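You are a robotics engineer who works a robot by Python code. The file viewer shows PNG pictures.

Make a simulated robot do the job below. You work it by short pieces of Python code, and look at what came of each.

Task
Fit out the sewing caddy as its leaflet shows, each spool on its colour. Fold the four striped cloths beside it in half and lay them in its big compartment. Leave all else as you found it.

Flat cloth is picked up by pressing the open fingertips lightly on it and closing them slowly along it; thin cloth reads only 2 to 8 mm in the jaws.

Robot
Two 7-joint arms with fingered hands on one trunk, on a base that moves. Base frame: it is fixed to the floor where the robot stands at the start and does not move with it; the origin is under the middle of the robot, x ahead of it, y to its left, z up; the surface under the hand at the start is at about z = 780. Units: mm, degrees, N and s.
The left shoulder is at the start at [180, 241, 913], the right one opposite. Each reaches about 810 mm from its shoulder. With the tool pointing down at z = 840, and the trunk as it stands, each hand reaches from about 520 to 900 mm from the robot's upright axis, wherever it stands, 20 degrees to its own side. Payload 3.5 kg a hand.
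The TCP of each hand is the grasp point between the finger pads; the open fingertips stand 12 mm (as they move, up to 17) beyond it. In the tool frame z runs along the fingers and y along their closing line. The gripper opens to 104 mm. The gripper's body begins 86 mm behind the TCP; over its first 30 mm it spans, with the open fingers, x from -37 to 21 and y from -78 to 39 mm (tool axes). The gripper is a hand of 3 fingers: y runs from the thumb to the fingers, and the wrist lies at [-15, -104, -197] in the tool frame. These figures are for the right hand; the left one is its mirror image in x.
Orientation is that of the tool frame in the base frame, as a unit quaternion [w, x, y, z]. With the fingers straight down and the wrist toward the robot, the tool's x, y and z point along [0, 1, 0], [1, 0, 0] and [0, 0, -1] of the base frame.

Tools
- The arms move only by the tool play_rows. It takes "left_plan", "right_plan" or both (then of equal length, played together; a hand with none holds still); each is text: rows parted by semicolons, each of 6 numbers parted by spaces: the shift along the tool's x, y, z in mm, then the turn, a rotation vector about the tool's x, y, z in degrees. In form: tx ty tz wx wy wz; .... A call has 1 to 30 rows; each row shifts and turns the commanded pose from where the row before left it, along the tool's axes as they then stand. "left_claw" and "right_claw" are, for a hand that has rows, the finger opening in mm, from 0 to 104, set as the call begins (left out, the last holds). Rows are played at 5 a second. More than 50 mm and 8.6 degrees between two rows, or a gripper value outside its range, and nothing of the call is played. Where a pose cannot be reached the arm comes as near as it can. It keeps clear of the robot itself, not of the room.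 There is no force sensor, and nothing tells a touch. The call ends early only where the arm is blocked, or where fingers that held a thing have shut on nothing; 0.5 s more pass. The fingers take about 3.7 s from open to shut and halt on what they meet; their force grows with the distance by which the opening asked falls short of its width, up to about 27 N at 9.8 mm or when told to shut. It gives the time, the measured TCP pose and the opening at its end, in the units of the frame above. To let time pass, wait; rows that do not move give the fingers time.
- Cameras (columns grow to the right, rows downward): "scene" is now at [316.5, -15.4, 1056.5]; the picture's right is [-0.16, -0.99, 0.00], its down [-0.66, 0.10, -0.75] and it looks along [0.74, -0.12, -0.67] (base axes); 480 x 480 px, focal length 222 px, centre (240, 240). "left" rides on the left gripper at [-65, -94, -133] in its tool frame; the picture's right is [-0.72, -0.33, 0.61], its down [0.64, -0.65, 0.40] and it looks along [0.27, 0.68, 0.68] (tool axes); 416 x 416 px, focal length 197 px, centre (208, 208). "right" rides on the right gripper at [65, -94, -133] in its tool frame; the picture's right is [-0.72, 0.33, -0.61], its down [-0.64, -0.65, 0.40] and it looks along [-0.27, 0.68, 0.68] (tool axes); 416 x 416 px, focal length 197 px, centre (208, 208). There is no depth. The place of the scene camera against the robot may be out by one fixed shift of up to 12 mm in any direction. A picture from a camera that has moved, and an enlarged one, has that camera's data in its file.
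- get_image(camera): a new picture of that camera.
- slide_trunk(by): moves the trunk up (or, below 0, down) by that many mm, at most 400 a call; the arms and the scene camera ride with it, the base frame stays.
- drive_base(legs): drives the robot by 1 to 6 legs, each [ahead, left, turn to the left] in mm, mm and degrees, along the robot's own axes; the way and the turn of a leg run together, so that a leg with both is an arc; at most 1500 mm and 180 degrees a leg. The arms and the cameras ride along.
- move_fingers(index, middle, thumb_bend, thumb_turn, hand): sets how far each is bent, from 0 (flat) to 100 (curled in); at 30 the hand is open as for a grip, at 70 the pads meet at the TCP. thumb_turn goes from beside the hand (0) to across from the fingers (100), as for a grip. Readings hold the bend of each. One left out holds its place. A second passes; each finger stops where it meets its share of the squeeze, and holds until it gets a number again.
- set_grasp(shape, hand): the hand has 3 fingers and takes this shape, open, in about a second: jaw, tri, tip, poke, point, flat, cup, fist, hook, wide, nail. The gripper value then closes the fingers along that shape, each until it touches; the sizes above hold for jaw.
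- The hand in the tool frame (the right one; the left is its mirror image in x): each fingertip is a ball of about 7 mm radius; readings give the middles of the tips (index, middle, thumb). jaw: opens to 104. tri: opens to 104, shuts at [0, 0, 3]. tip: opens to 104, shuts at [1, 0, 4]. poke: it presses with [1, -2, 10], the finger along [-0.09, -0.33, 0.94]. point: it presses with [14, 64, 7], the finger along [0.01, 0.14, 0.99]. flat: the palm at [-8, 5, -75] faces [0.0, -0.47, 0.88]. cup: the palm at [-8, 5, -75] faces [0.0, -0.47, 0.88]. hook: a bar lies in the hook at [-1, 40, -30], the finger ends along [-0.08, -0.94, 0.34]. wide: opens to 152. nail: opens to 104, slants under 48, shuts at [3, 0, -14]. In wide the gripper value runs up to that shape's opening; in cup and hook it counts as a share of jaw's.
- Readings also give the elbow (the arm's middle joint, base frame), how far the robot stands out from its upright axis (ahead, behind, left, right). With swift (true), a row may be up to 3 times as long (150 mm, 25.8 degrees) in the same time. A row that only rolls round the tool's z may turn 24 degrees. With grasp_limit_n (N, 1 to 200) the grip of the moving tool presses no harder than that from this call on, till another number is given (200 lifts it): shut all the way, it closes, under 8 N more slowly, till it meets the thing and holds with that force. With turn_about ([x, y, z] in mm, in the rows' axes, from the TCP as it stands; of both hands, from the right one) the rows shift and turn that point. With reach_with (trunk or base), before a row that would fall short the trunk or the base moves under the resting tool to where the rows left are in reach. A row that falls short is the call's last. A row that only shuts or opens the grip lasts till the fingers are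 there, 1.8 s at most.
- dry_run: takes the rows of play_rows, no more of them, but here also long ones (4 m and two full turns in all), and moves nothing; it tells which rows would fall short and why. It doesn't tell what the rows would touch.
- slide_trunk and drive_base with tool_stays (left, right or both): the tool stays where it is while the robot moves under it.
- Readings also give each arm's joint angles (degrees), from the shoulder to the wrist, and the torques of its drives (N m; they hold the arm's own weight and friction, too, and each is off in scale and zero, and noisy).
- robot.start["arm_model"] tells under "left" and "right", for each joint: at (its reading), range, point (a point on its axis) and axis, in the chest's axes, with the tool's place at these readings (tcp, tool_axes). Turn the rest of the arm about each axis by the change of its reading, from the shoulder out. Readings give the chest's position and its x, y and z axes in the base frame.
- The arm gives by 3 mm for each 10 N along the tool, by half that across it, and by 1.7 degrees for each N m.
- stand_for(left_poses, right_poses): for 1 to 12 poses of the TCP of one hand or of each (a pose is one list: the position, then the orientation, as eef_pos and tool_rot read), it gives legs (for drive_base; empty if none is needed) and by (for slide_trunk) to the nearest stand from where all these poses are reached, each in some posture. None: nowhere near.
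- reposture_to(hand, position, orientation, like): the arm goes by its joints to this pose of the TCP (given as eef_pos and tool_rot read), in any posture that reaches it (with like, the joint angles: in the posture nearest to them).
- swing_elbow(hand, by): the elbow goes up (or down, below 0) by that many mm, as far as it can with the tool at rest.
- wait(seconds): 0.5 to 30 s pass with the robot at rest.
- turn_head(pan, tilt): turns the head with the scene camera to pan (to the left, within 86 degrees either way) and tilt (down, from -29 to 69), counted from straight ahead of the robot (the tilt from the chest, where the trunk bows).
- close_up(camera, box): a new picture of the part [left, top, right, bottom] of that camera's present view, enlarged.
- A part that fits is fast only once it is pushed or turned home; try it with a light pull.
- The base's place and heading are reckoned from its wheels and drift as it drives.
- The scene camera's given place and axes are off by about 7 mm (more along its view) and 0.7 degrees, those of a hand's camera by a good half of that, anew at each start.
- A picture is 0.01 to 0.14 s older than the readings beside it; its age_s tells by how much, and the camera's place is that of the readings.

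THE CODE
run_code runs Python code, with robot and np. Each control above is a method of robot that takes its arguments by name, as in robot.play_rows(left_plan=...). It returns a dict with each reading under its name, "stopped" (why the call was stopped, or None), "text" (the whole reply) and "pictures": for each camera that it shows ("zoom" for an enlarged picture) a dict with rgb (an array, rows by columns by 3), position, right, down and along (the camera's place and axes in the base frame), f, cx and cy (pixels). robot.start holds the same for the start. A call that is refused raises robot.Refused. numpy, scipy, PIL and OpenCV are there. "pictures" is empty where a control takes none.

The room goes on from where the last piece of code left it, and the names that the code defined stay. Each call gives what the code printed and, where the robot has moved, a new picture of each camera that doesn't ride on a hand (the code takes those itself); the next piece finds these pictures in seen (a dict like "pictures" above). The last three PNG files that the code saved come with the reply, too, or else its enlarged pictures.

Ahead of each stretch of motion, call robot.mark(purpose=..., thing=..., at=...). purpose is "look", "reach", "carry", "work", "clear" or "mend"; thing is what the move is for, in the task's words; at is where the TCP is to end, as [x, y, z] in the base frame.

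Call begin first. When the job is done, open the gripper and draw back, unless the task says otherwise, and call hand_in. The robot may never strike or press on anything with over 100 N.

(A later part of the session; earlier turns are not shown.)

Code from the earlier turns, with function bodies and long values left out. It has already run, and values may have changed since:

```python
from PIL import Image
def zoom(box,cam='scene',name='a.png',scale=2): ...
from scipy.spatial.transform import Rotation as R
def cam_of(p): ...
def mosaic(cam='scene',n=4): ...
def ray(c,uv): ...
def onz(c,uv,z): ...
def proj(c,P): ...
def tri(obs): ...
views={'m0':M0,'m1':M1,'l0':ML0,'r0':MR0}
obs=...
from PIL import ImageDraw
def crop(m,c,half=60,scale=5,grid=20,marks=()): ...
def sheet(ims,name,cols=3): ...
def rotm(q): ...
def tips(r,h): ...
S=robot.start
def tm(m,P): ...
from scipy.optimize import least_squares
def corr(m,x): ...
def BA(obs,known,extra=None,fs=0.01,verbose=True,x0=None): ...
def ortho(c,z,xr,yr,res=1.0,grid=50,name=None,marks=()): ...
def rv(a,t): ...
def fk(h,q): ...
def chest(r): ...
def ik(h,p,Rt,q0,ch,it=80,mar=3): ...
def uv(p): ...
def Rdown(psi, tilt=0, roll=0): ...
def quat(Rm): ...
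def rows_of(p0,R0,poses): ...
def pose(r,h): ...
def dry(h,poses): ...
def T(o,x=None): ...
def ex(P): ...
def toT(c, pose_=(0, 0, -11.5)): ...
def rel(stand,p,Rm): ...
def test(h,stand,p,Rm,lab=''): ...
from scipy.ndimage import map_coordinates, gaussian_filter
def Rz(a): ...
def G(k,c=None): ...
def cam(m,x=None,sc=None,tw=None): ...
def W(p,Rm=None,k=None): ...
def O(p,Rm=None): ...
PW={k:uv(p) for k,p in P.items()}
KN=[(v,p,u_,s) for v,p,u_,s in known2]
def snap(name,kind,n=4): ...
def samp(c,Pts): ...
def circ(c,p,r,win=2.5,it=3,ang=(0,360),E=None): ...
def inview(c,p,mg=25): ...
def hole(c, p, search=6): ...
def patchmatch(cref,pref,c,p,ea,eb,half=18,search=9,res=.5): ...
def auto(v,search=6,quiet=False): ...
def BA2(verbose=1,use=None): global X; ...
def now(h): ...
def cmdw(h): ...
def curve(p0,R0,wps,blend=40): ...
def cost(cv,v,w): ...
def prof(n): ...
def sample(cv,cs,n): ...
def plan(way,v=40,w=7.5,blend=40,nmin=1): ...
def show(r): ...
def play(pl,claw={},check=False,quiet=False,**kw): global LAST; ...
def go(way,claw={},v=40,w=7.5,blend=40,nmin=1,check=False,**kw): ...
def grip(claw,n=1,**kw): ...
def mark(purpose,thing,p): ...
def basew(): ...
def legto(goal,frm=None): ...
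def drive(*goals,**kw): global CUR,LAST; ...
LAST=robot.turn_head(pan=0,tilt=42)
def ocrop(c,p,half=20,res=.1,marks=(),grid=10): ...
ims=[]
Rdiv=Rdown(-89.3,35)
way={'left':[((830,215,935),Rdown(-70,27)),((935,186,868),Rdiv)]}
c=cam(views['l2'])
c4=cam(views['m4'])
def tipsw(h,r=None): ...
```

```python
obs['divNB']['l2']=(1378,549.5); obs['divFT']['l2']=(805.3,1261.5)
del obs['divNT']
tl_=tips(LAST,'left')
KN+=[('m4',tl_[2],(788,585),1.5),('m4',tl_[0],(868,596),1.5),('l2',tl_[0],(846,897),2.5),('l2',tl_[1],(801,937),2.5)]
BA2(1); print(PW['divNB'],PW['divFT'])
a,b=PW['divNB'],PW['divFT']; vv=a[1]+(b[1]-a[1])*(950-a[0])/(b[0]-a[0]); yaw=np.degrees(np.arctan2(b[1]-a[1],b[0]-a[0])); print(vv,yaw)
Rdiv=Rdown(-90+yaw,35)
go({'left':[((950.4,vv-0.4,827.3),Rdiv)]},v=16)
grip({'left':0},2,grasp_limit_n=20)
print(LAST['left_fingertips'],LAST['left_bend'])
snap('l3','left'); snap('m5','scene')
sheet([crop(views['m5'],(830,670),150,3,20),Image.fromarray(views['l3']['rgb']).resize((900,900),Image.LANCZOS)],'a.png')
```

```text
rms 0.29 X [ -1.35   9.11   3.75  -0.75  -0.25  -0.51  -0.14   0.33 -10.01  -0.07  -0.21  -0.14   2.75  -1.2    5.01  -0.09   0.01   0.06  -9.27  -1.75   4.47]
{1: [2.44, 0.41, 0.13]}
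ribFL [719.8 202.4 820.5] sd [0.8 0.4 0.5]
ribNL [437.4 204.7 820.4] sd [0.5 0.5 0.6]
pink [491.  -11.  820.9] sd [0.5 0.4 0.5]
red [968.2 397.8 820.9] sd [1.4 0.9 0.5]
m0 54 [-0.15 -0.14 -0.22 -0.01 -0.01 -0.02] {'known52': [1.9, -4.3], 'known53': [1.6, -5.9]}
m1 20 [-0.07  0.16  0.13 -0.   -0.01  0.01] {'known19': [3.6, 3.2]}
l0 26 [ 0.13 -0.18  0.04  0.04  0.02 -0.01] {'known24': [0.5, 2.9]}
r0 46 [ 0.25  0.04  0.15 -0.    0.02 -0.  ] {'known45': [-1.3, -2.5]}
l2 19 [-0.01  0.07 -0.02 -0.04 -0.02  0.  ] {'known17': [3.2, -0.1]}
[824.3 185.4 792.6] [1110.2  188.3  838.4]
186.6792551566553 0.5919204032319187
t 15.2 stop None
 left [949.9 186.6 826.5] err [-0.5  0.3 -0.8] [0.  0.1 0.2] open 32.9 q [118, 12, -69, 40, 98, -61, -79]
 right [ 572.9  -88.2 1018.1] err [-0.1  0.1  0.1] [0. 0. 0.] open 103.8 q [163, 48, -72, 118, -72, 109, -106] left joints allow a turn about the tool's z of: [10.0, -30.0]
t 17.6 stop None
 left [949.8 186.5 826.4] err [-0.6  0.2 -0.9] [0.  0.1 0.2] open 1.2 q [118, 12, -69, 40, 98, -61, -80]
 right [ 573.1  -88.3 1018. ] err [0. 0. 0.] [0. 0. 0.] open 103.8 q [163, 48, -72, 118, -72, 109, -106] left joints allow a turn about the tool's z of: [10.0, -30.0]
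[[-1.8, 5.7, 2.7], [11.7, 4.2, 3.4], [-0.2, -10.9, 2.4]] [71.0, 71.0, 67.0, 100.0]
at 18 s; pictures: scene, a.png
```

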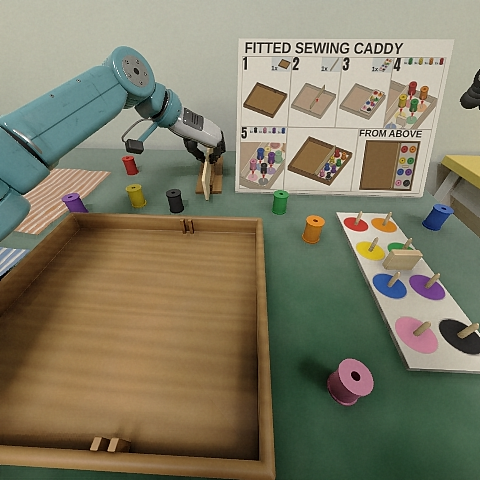

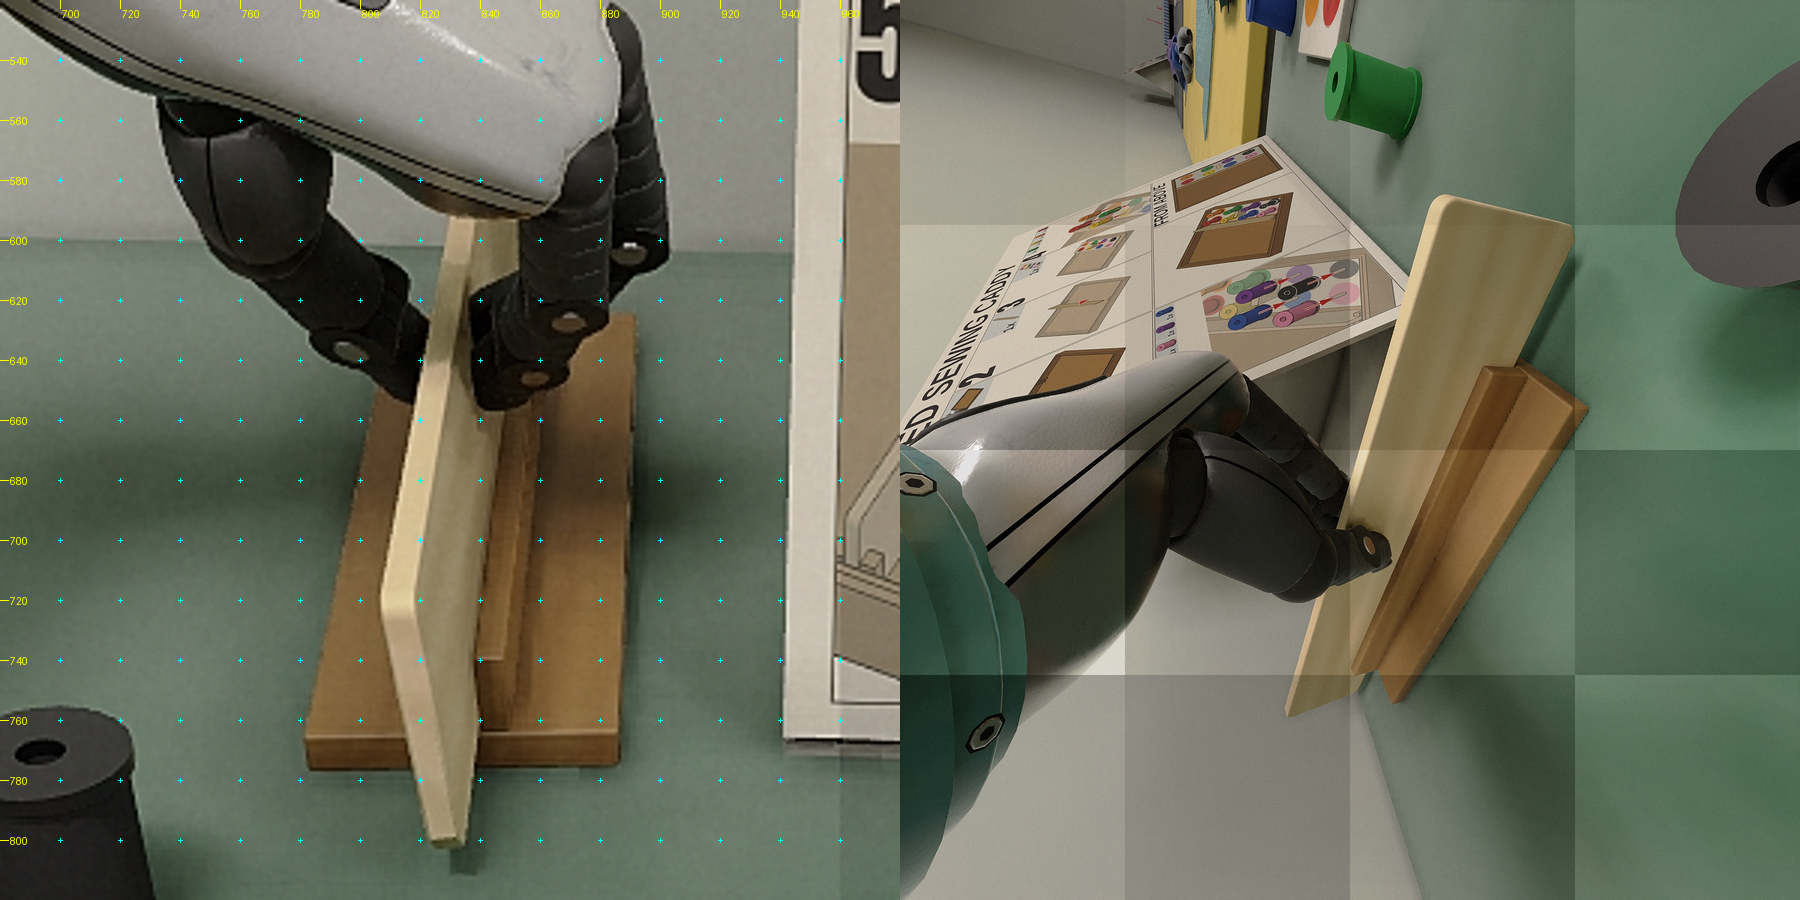

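```python
mark('carry','divider',(560,196,829))
p,Rm=cmdw('left')
go({'left':[(p+[0,0,35],Rm),(p+[-25,0,62],Rm)]},v=16,blend=15)
print(LAST['left_fingertips'],LAST['left_bend'])
snap('l4','left'); snap('m6','scene')
sheet([crop(views['m6'],(830,620),225,2,20),Image.fromarray(views['l4']['rgb']).resize((900,900),Image.LANCZOS)],'a.png')
```

```text
t 19.4 stop None
 left [925.3 186.3 889. ] err [-0.1  0.1 -0.3] [ 0.   0.  -0.1] open 0.9 q [125, 16, -71, 48, 100, -65, -72]
 right [ 573.1  -88.3 1017.9] err [ 0.   0.  -0.1] [-0.   0.2  0. ] open 103.8 q [163, 48, -72, 118, -72, 109, -106] left joints allow a turn about the tool's z of: [10.0, -170.0]
[[-2.0, 5.0, 2.9], [11.1, 3.5, 4.3], [0.0, -10.0, 1.9]] [70.0, 71.0, 67.0, 100.0]
at 19 s; pictures: scene, a.png
```

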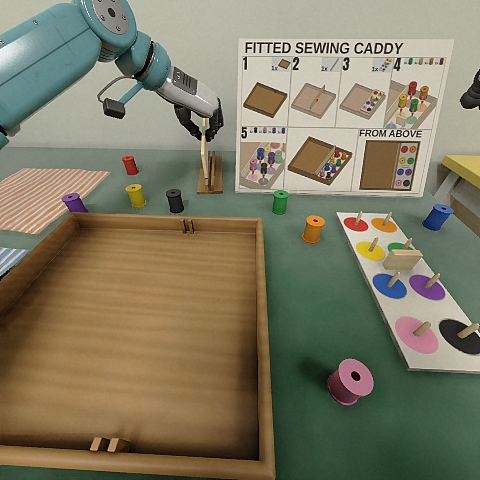

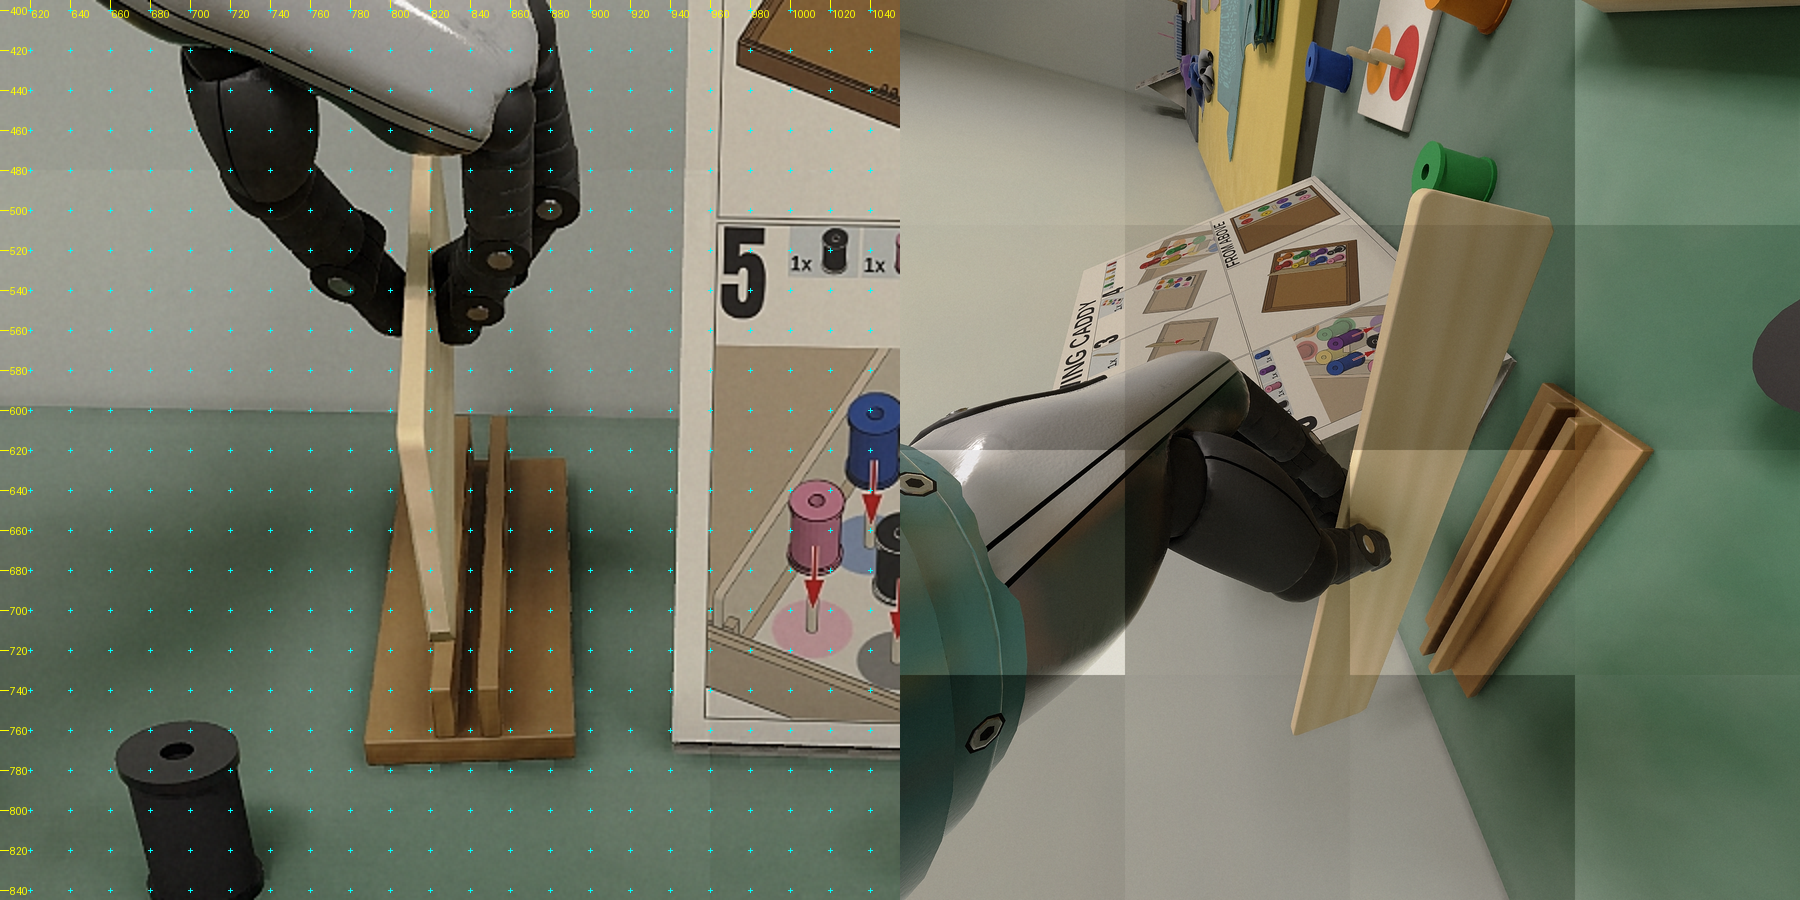

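```python
m=views['l4']
sheet([crop(m,(970,365),50,6,10),crop(m,(1195,410),50,6,10),crop(m,(735,1345),50,6,10),crop(m,(860,1305),50,6,10),crop(views['m6'],(815,665),60,5,10),crop(views['m6'],(815,520),60,5,10)],'a.png')
```

```text
at 19 s; pictures: a.png
```

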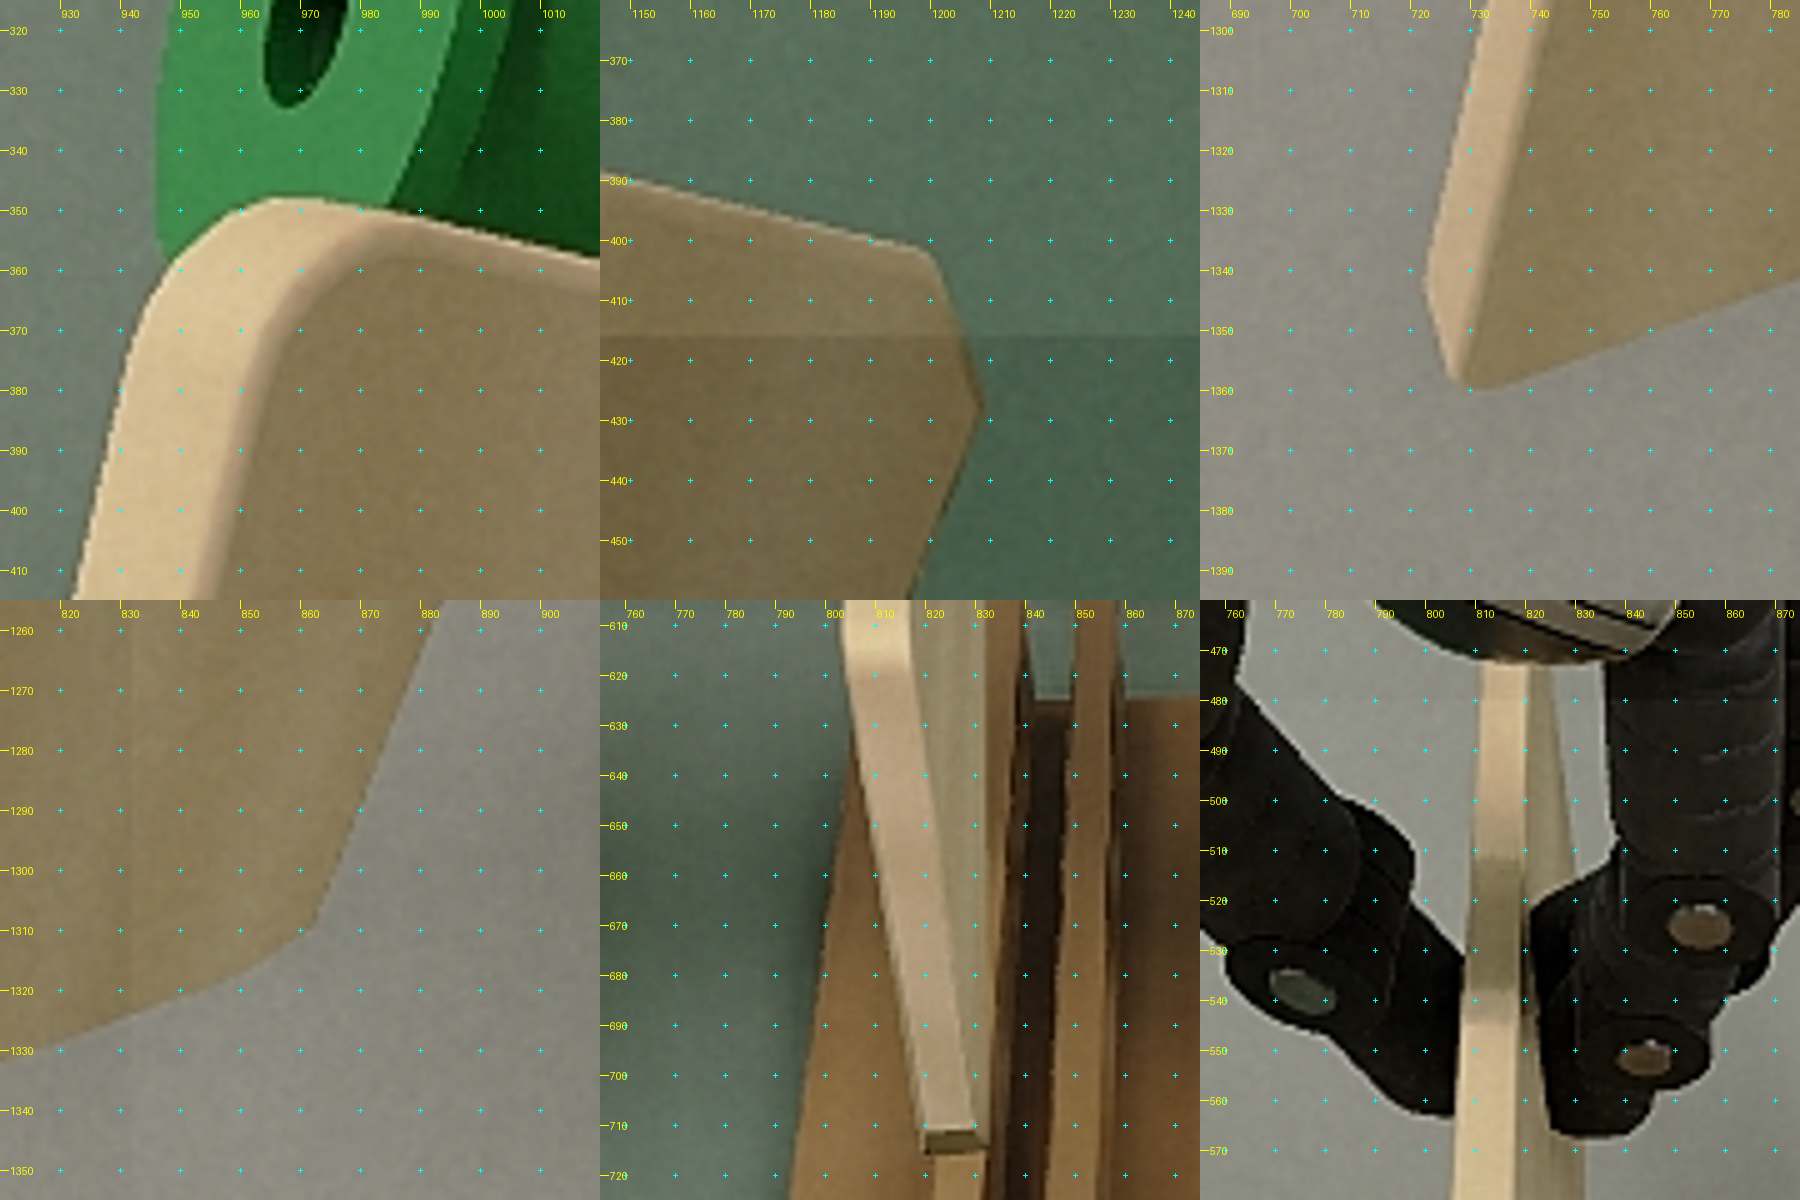

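```python
def box_edges(dim,cpos,trim=5,crease=False,only=None):
    h=np.array(dim)/2; E=[]
    for ax in range(3):
        if dim[ax]<2*trim+4: continue
        o=[a for a in range(3) if a!=ax]
        for s1 in(-1,1):
            for s2 in(-1,1):
                f1=s1*cpos[o[0]]>h[o[0]]; f2=s2*cpos[o[1]]>h[o[1]]
                if (f1!=f2) or (crease and f1 and f2):
                    a=np.zeros(3); a[o[0]]=s1; a[o[1]]=s2; b=a.copy(); a[ax]=-(1-trim/h[ax]); b[ax]=-a[ax]
                    if only is None or only(ax,(a+b)/2): E.append((a,b,f1 and f2))
    return E
def fitbox(cs,p,Rm,dim,wins=(10,6,3,3),freedim=(0,0,0),crease=False,dark=45,only=None,prior=None,n=40,trim=5):
    p=np.array(p,float); dim=np.array(dim,float); fd=np.array(freedim,float)
    for win in wins:
        D=[]
        for c in cs:
            for a,b,cr_ in box_edges(dim,Rm.T@(c['position']-p),trim,crease,only):
                U=a+(b-a)*np.linspace(0,1,n)[:,None]; Pw=p+(U*dim/2)@Rm.T
                ok=((Pw-c['position'])@c['along'])>20; q=proj(c,Pw); H=c['rgb'].shape[0]; ok&=(q>15).all(1)&(q<H-15).all(1)
                if ok.sum()<3: continue
                U,q=U[ok],q[ok]; t=q[-1]-q[0]; t/=np.linalg.norm(t); nn=np.array([-t[1],t[0]]); s=np.arange(-win-2,win+2.01,.25)
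                Q=q[:,None,None]+s[None,:,None,None]*nn+np.arange(-2,3)[None,None,:,None]*t-.5
                I=np.stack([map_coordinates(c['rgb'][...,j],[Q[...,1],Q[...,0]],order=1,output=float,mode='nearest') for j in range(3)],-1).mean(2)
                g=np.linalg.norm(np.gradient(gaussian_filter(I,(0,2.5,0)),axis=1),axis=2)[:,8:-8]; j=g.argmax(1)
                good=(j>0)&(j<g.shape[1]-1)&(g.max(1)>1.0)&(I.max(2).min(1)>dark)
                if good.any(): D.append((c,U[good],q[good]+s[8:-8][j[good],None]*nn,nn,.5 if cr_ else 1))
        def f(z):
            R2=R.from_rotvec(np.radians(z[3:6])).as_matrix()@Rm
            r=[w*((proj(c,p+z[:3]+(U*(dim+z[6:]*fd)/2)@R2.T)-q)@nn) for c,U,q,nn,w in D]+[z*.02]
            if prior: r.append(prior(p+z[:3],R2))
            return np.concatenate(r)
        s=least_squares(f,np.zeros(9),loss='cauchy',f_scale=max(.7,win/5)); z=s.x
        p=p+z[:3]; Rm=R.from_rotvec(np.radians(z[3:6])).as_matrix()@Rm; dim=dim+z[6:]*fd
    return p,Rm,dim,(len(s.fun),round(float(np.median(np.abs(s.fun))),2),round(float(np.mean(np.abs(s.fun)<1.5)),2))
def drawbox(c,p,Rm,dim,col=(255,0,0),im=None):
    im=Image.fromarray(c['rgb']) if im is None else im; d=ImageDraw.Draw(im)
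    for a,b,_ in box_edges(dim,Rm.T@(c['position']-p),0,True):
        Pw=p+((a+(b-a)*np.linspace(0,1,60)[:,None])*np.array(dim)/2)@Rm.T
        for q in proj(c,Pw[((Pw-c['position'])@c['along'])>20]): d.rectangle([q[0]-.5,q[1]-.5,q[0]+.5,q[1]+.5],fill=col)
    return im
def deg(Rm): return np.round(np.degrees(R.from_matrix(Rm).as_rotvec()),2).tolist()
pd_,Rd_,DD,e=fitbox([cam(views[v]) for v in('m0','m1','l0','r0','l2','m3','l1','r1')],(968.4,186.8,813.5),Rz(.6),(288,6,50),wins=(6,4,3,2,2),freedim=(1,1,1)); print(pd_,deg(Rd_),np.round(DD,2).tolist(),e)
for v in('l3','l4','m5','m6'): auto(v,4,True)
BA2(0)
c4,c6=cam(views['l4']),cam(views['m6'])
cor=[(c4,(-1,1,1),(966,346)),(c4,(-1,1,-1),(1217,406)),(c4,(1,1,1),(728,1361)),(c4,(1,1,-1),(859,1313)),(c6,(-1,0,1),(809.5,614)),(c6,(-1,0,-1),(825.5,718))]
s=least_squares(lambda z:np.concatenate([proj(c,z[:3]+R.from_rotvec(z[3:]).as_matrix()@(np.array(a)*DD/2))-q for c,a,q in cor]),[943,187,876,0,0,0]); print(s.fun)
ph,Rh,_,e=fitbox([c4,c6],s.x[:3],R.from_rotvec(s.x[3:]).as_matrix(),DD,wins=(6,4,3,2),crease=False); print(ph,deg(Rh),e)
pt,Rt=now('left'); DIVH=(Rt.T@(ph-pt),Rt.T@Rh)
sheet([drawbox(c4,ph,Rh,DD).crop((600,300,1300,1400)),drawbox(c6,ph,Rh,DD).crop((740,460,900,740)).resize((628,1100))],'a.png')
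```

```text
[968.5 186.8 815.9] [-0.2, 0.01, 0.63] [288.1, 5.82, 44.94] (1151, 0.25, 0.96)
[ 5.7  1.3 -5.1 -3.   3.3 -5.4 -3.1  6.2  2.3  0.6 -5.  -6.3]
[943.9 190.7 878.7] [-2.88, 0.24, 8.21] (240, 0.25, 0.99)
at 19 s; pictures: a.png
```

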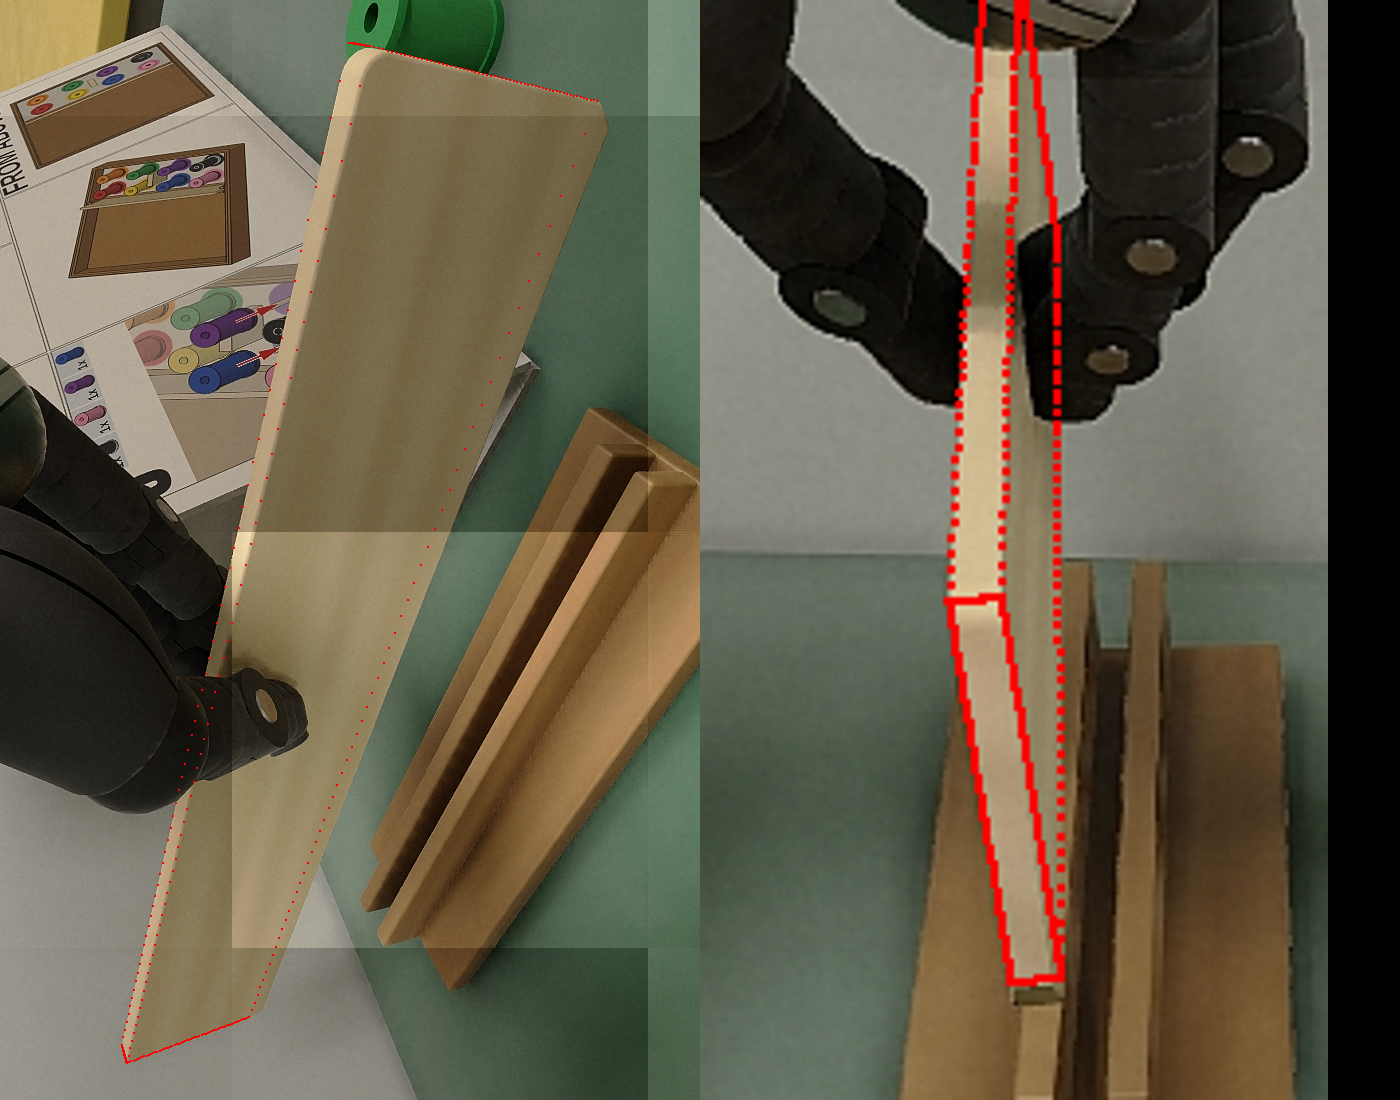

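```python
ph,Rh,DD,e=fitbox([c4,c6],ph-Rh[:,2]*2,Rh,(288.1,5.85,49),wins=(8,5,3,2),freedim=(0,0,1)); print(ph,deg(Rh),DD,e)
DIVH=(Rt.T@(ph-pt),Rt.T@Rh)
def slot():
    n_=(PW['ribNL']+PW['ribNR'])/2; f_=(PW['ribFL']+PW['ribFR'])/2
    return (n_+f_)/2,np.degrees(np.arctan2(*(f_-n_)[[1,0]])),np.linalg.norm(f_-n_)
sc_,sy,sl=slot(); print(sc_,sy,sl,PW['ribFRb'],PW['d_pink'])
def tcp_for(H,p,Rm):
    Rt=Rm@H[1].T; return p-Rt@H[0],Rt
for st in((115,88,1.4),(60,88,1.4),(20,100,1.4),(0,110,1.4)):
  for z in(850,816):
    pt_,Rt_=tcp_for(DIVH,np.array([sc_[0],sc_[1],z]),Rz(sy))
    p2,R2=rel(st,pt_,Rt_); q,e,pts=ik('left',p2,R2,LAST['left_joint angles'],chest(S)); print(st,pt_,round(e,1),q,pts[3])
```

```text
[943.9 190.7 876.4] [-2.5, 0.28, 8.19] [288.1   5.8  49.4] (275, 0.23, 0.99)
[578.5 196.8 820.5] -0.47939339564896827 282.3217736789829 [716.2 188.8 791.5] [ 548.2 -113.2  789.1]
(115, 88, 1.4) [559.5 194.7 862.4] 17.0 [135.   55.7 -73.  141.  101.4 -61.3 -19.4] [361.  474.  981.1]
(115, 88, 1.4) [559.5 194.7 828.4] 28.2 [133.2  56.  -79.3 141.   98.2 -57.6 -21.8] [363.3 474.6 972.1]
(60, 88, 1.4) [559.5 194.7 862.4] 0.0 [125.9  54.5 -69.6 136.2  93.8 -62.  -23.9] [373.3 470.4 954.3]
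(60, 88, 1.4) [559.5 194.7 828.4] 0.0 [121.7  55.9 -72.6 139.3  87.2 -59.  -22.9] [370.8 474.8 937.9]
(20, 100, 1.4) [559.5 194.7 862.4] 0.0 [124.7  49.6 -71.5 127.8  92.4 -61.6 -28.6] [393.3 452.5 951.9]
(20, 100, 1.4) [559.5 194.7 828.4] 0.0 [120.8  50.9 -74.3 130.5  86.7 -58.5 -27.7] [391.  457.1 935.6]
(0, 110, 1.4) [559.5 194.7 862.4] 0.0 [124.4  46.4 -72.5 123.1  91.6 -61.4 -30.4] [405.1 439.9 951.9]
(0, 110, 1.4) [559.5 194.7 828.4] 0.0 [120.6  47.6 -75.1 125.8  86.3 -58.2 -29.5] [403.2 444.5 935.3]
at 19 s; pictures: none, as the robot has not moved
```

```python
drive((10,110,0))
snap('m7','scene'); snap('l5','left'); snap('r2','right')
for v in('m7','l5','r2'): auto(v,10,True)
BA2(1); print(basew())
```

```text
t 20.9 stop None
 left [822.9 189.3 889.2] err [0. 0. 0.] [0. 0. 0.] open 0.9 q [125, 16, -71, 48, 100, -65, -72]
 right [ 464.3  -77.4 1018.2] err [0. 0. 0.] [0. 0. 0.] open 103.8 q [163, 48, -72, 118, -72, 109, -106]
base [ 10.3 109.2  -0.1] [190.8, 71.9, 922.6] [830.0, 240.0, 370.0, 520.0]
rms 0.24 X [-1.38  9.08  3.85 -0.75 -0.25 -0.5  -0.19  0.24 -9.98 -0.09 -0.2  -0.13  2.62 -1.26  4.92 -0.09  0.01  0.07 -9.27 -1.83  4.49]
{1: [2.43, 0.35, 0.12], 2: [0.44, 0.81, 0.04]}
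ribFL [719.8 202.4 820.5] sd [0.7 0.4 0.5]
ribNL [437.5 204.7 820.4] sd [0.4 0.4 0.5]
pink [491.  -10.9 820.9] sd [0.5 0.4 0.4]
red [968.3 397.8 820.9] sd [1.3 0.8 0.5]
m0 54 [-0.18 -0.09 -0.26 -0.02 -0.01 -0.02] {'known52': [1.9, -4.6], 'known53': [1.7, -6.2]}
m1 20 [-0.08  0.16  0.12  0.   -0.01  0.  ] {'known19': [3.5, 3.2]}
l0 26 [ 0.14 -0.17  0.02  0.05  0.01 -0.01] {'known24': [0.6, 3.1]}
r0 46 [ 0.35  0.07  0.24 -0.01  0.02  0.  ] {'known45': [-1.2, -2.5]}
l2 19 [ 0.03  0.16 -0.06 -0.02 -0.01 -0.  ] {'known17': [3.1, -0.1]}
[  8.4 109.9  -0.2]
at 21 s; pictures: scene, 343_zoom.png, 344_zoom.png, 345_zoom.png
```

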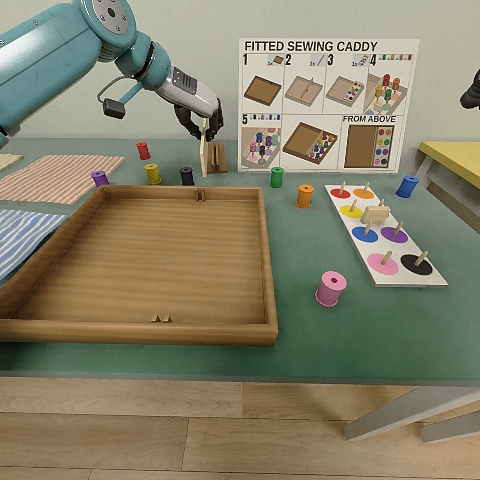

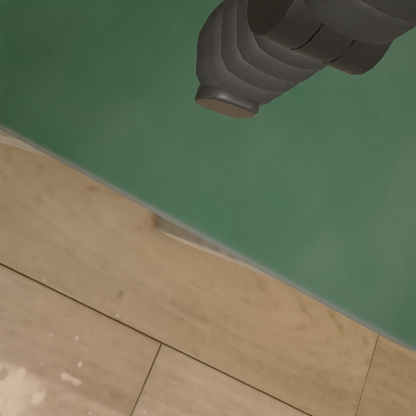

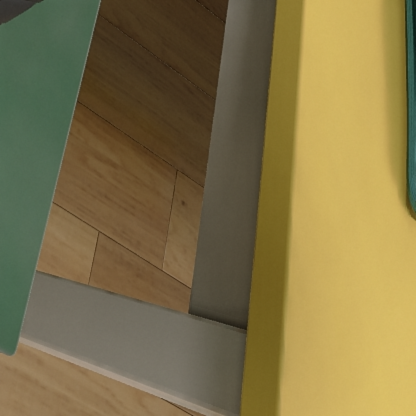

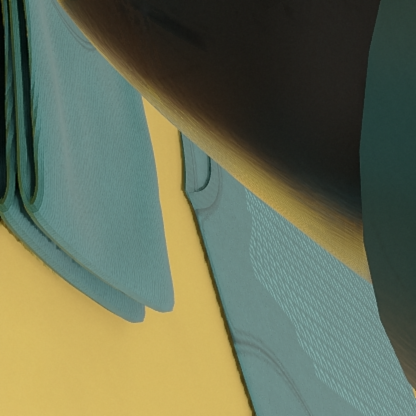

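```python
sc_,sy,sl=slot()
tg=tcp_for(DIVH,np.array([sc_[0],sc_[1],853.5]),Rz(sy))
way={'left':[(tg[0]+[50,0,20],tg[1]),tg]}
if go(way,check=True):
    go(way,v=32)
    snap('m8','scene'); snap('l6','left'); snap('r3','right')
    for v in('m8','l6','r3'): auto(v,4,True)
    BA2(0)
    def held(h,H): pt,Rt=now(h); return pt+Rt@H[0],Rt@H[1]
    cs=[cam(views[v]) for v in('m8','l6','r3')]
    ph,Rh=held('left',DIVH); print(ph,deg(Rh))
    ph,Rh,_,e=fitbox(cs,ph,Rh,DD,wins=(8,5,3,2)); print(ph,deg(Rh),e,slot())
    ims=[]
    for v,c in zip(('m8','l6','r3'),cs):
        im=dict(rgb=np.array(drawbox(c,ph,Rh,DD)))
        for a,b in(('ribFL','ribFR'),('ribNL','ribNR')):
            m=(PW[a]+PW[b])/2
            if inview(c,m): ims.append(crop(im,proj(c,m+[0,0,8]),75,4,20,marks=[proj(c,PW[a]),proj(c,PW[b])]))
    sheet(ims,'a.png')
```

```text
8 rows: ['every row is in reach']
t 23.3 stop None
 left [559.1 194.8 865.7] err [-0.4  0.1 -0.2] [0.  0.2 0.3] open 1.2 q [125, 49, -71, 126, 92, -62, -28]
 right [ 461.9  -77.3 1017.9] err [-0.2  0.1 -0.3] [-0.   0.2 -0. ] open 103.8 q [163, 48, -72, 118, -72, 109, -106] left joints allow a turn about the tool's z of: [180.0, -40.0]
[578.1 197.  853.3] [0.01, 0.2, -0.2]
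[578.5 197.3 853.7] [2.07, -0.17, -1.24] (133, 0.5, 0.86) (array([578.5, 196.8, 820.5]), np.float64(-0.4685796828044751), np.float64(282.27062160313324))
at 23 s; pictures: scene, a.png
```

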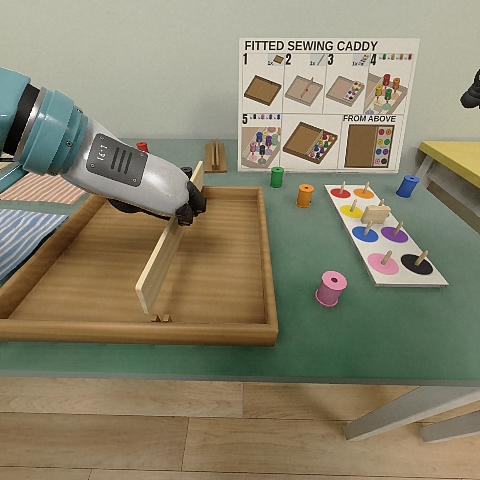

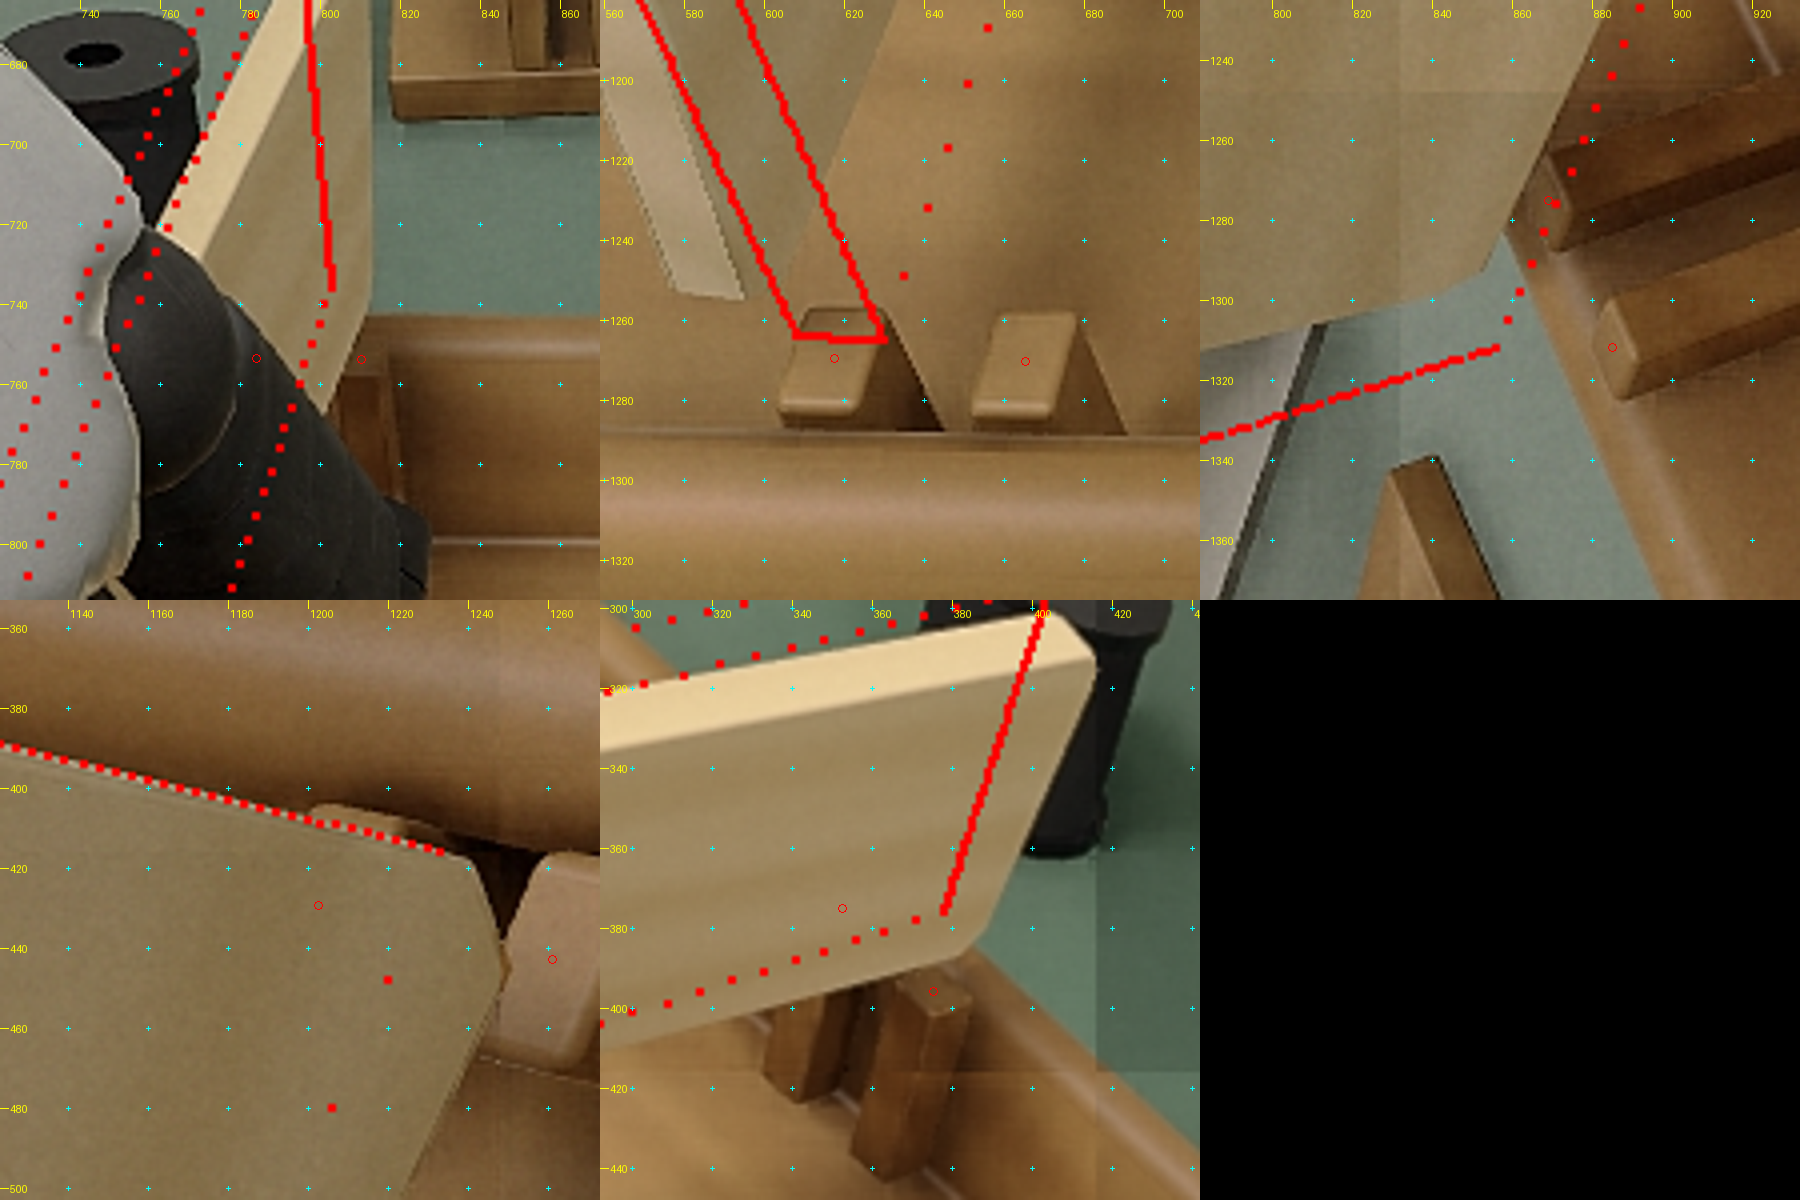

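```python
def fitdiv(cs,p0,R0,yaws=(-5,-3.5,-2,0,2),rolls=(-3,0,3)):
    best=None; pt=now('left')[0]
    for y in yaws:
        for r_ in rolls:
            Q=Rz(y)@rv([1,0,0],np.radians(r_)); o=fitbox(cs,pt+Q@(p0-pt),Q@R0,DD,wins=(14,9,5,3,2)); sc=o[3][0]*o[3][2]
            if best is None or sc>best[0]: best=(sc,o)
    return best[1]
ph,Rh,_,e=fitdiv(cs,*held('left',DIVH)); print(ph,deg(Rh),e,slot())
def divpics(vs,ph,Rh,name='a.png'):
    ims=[]
    for v in vs:
        c=cam(views[v]); im=dict(rgb=np.array(drawbox(c,ph,Rh,DD)))
        for a,b in(('ribFL','ribFR'),('ribNL','ribNR')):
            m=(PW[a]+PW[b])/2
            if inview(c,m): ims.append(crop(im,proj(c,m+[0,0,4]),75,4,20,marks=[proj(c,PW[a]),proj(c,PW[b])]))
    sheet(ims,name)
divpics(('m8','l6','r3'),ph,Rh)
print(LAST['left_fingertips'],LAST['left_bend'])
for s_ in(-1,1): print(ph+Rh@np.array([s_*DD[0]/2,0,-DD[2]/2]))
print((PW['ribNL']+PW['ribNR'])/2,(PW['ribFL']+PW['ribFR'])/2)
```

```text
[578.5 196.8 854. ] [5.53, 0.15, -3.78] (338, 0.22, 0.96) (array([578.5, 196.8, 820.5]), np.float64(-0.4685796828044751), np.float64(282.27062160313324))
[[-2.0, 5.0, 2.9], [10.9, 5.1, 3.9], [2.1, -9.1, 1.7]] [70.0, 70.0, 67.0, 100.0]
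[434.8 208.6 830.2]
[722.2 189.7 828.6]
[437.4 198.  820.5] [719.7 195.7 820.5]
at 23 s; pictures: a.png
```

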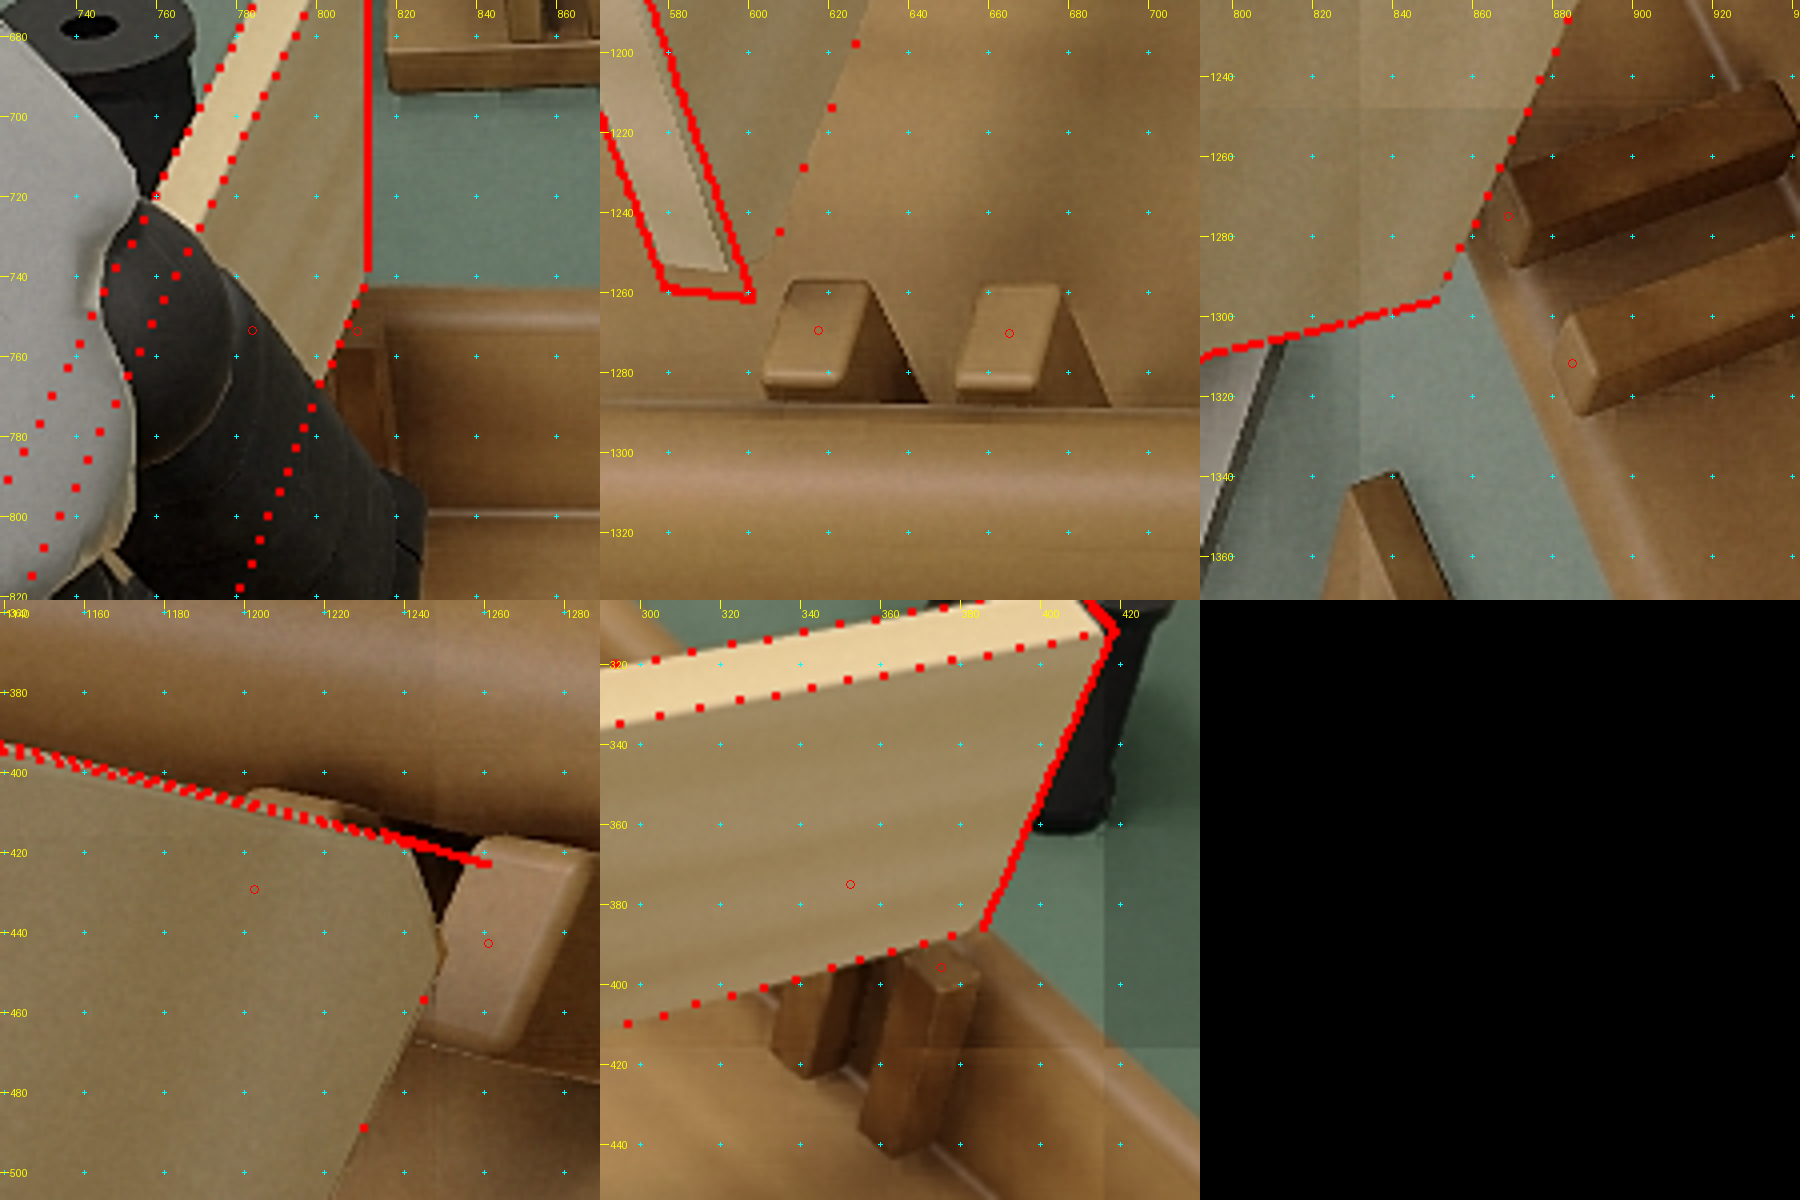

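```python
def nudge(h,p,Rm,pg,Rg):
    # command that brings the object from pose (p,Rm) to (pg,Rg)
    pc,Rc=cmdw(h); Q=Rg@Rm.T
    return pg+Q@(pc-p),Q@Rc
sc_,sy,sl=slot()
go({'left':[nudge('left',ph,Rh,np.array([sc_[0],sc_[1],823.5+DD[2]/2]),Rz(sy))]},v=4,w=2)
def divcheck(tag,p0,R0,**kw):
    global ph,Rh
    vs=('m'+tag,'l'+tag,'r'+tag)
    for v,k in zip(vs,('scene','left','right')): snap(v,k); auto(v,4,True)
    BA2(0); ph,Rh,_,e=fitdiv([cam(views[v]) for v in vs],p0,R0,**kw); print(ph,deg(Rh),e,slot())
    print(LAST['left_fingertips'],LAST['left_bend'])
    for s_ in(-1,1): print(ph+Rh@np.array([s_*DD[0]/2,0,-DD[2]/2]))
    print((PW['ribNL']+PW['ribNR'])/2,(PW['ribFL']+PW['ribFR'])/2); divpics(vs,ph,Rh)
divcheck('9',np.array([sc_[0],sc_[1],823.5+DD[2]/2]),Rz(sy),yaws=(-2,0,2))
```

```text
t 24.7 stop None
 left [559.6 194.5 860.1] err [ 0.1 -0.3 -0.1] [-0.1  0.   0.1] open 1.2 q [122, 53, -71, 130, 87, -57, -23]
 right [ 461.8  -77.2 1018. ] err [-0.2  0.2 -0.2] [-0.   0.2 -0. ] open 103.8 q [163, 48, -72, 118, -72, 109, -106] left joints allow a turn about the tool's z of: [190.0, -30.0]
[579.  196.4 848.2] [0.02, -0.18, -0.55] (292, 0.25, 0.99) (array([578.5, 196.8, 820.5]), np.float64(-0.47132973086585317), np.float64(282.2373817003356))
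[[-2.0, 5.0, 2.9], [10.9, 5.1, 3.9], [2.1, -9.1, 1.7]] [70.0, 70.0, 67.0, 100.0]
[435.1 197.8 823. ]
[723.2 195.  823.9]
[437.4 198.  820.5] [719.6 195.6 820.5]
at 25 s; pictures: scene, a.png
```

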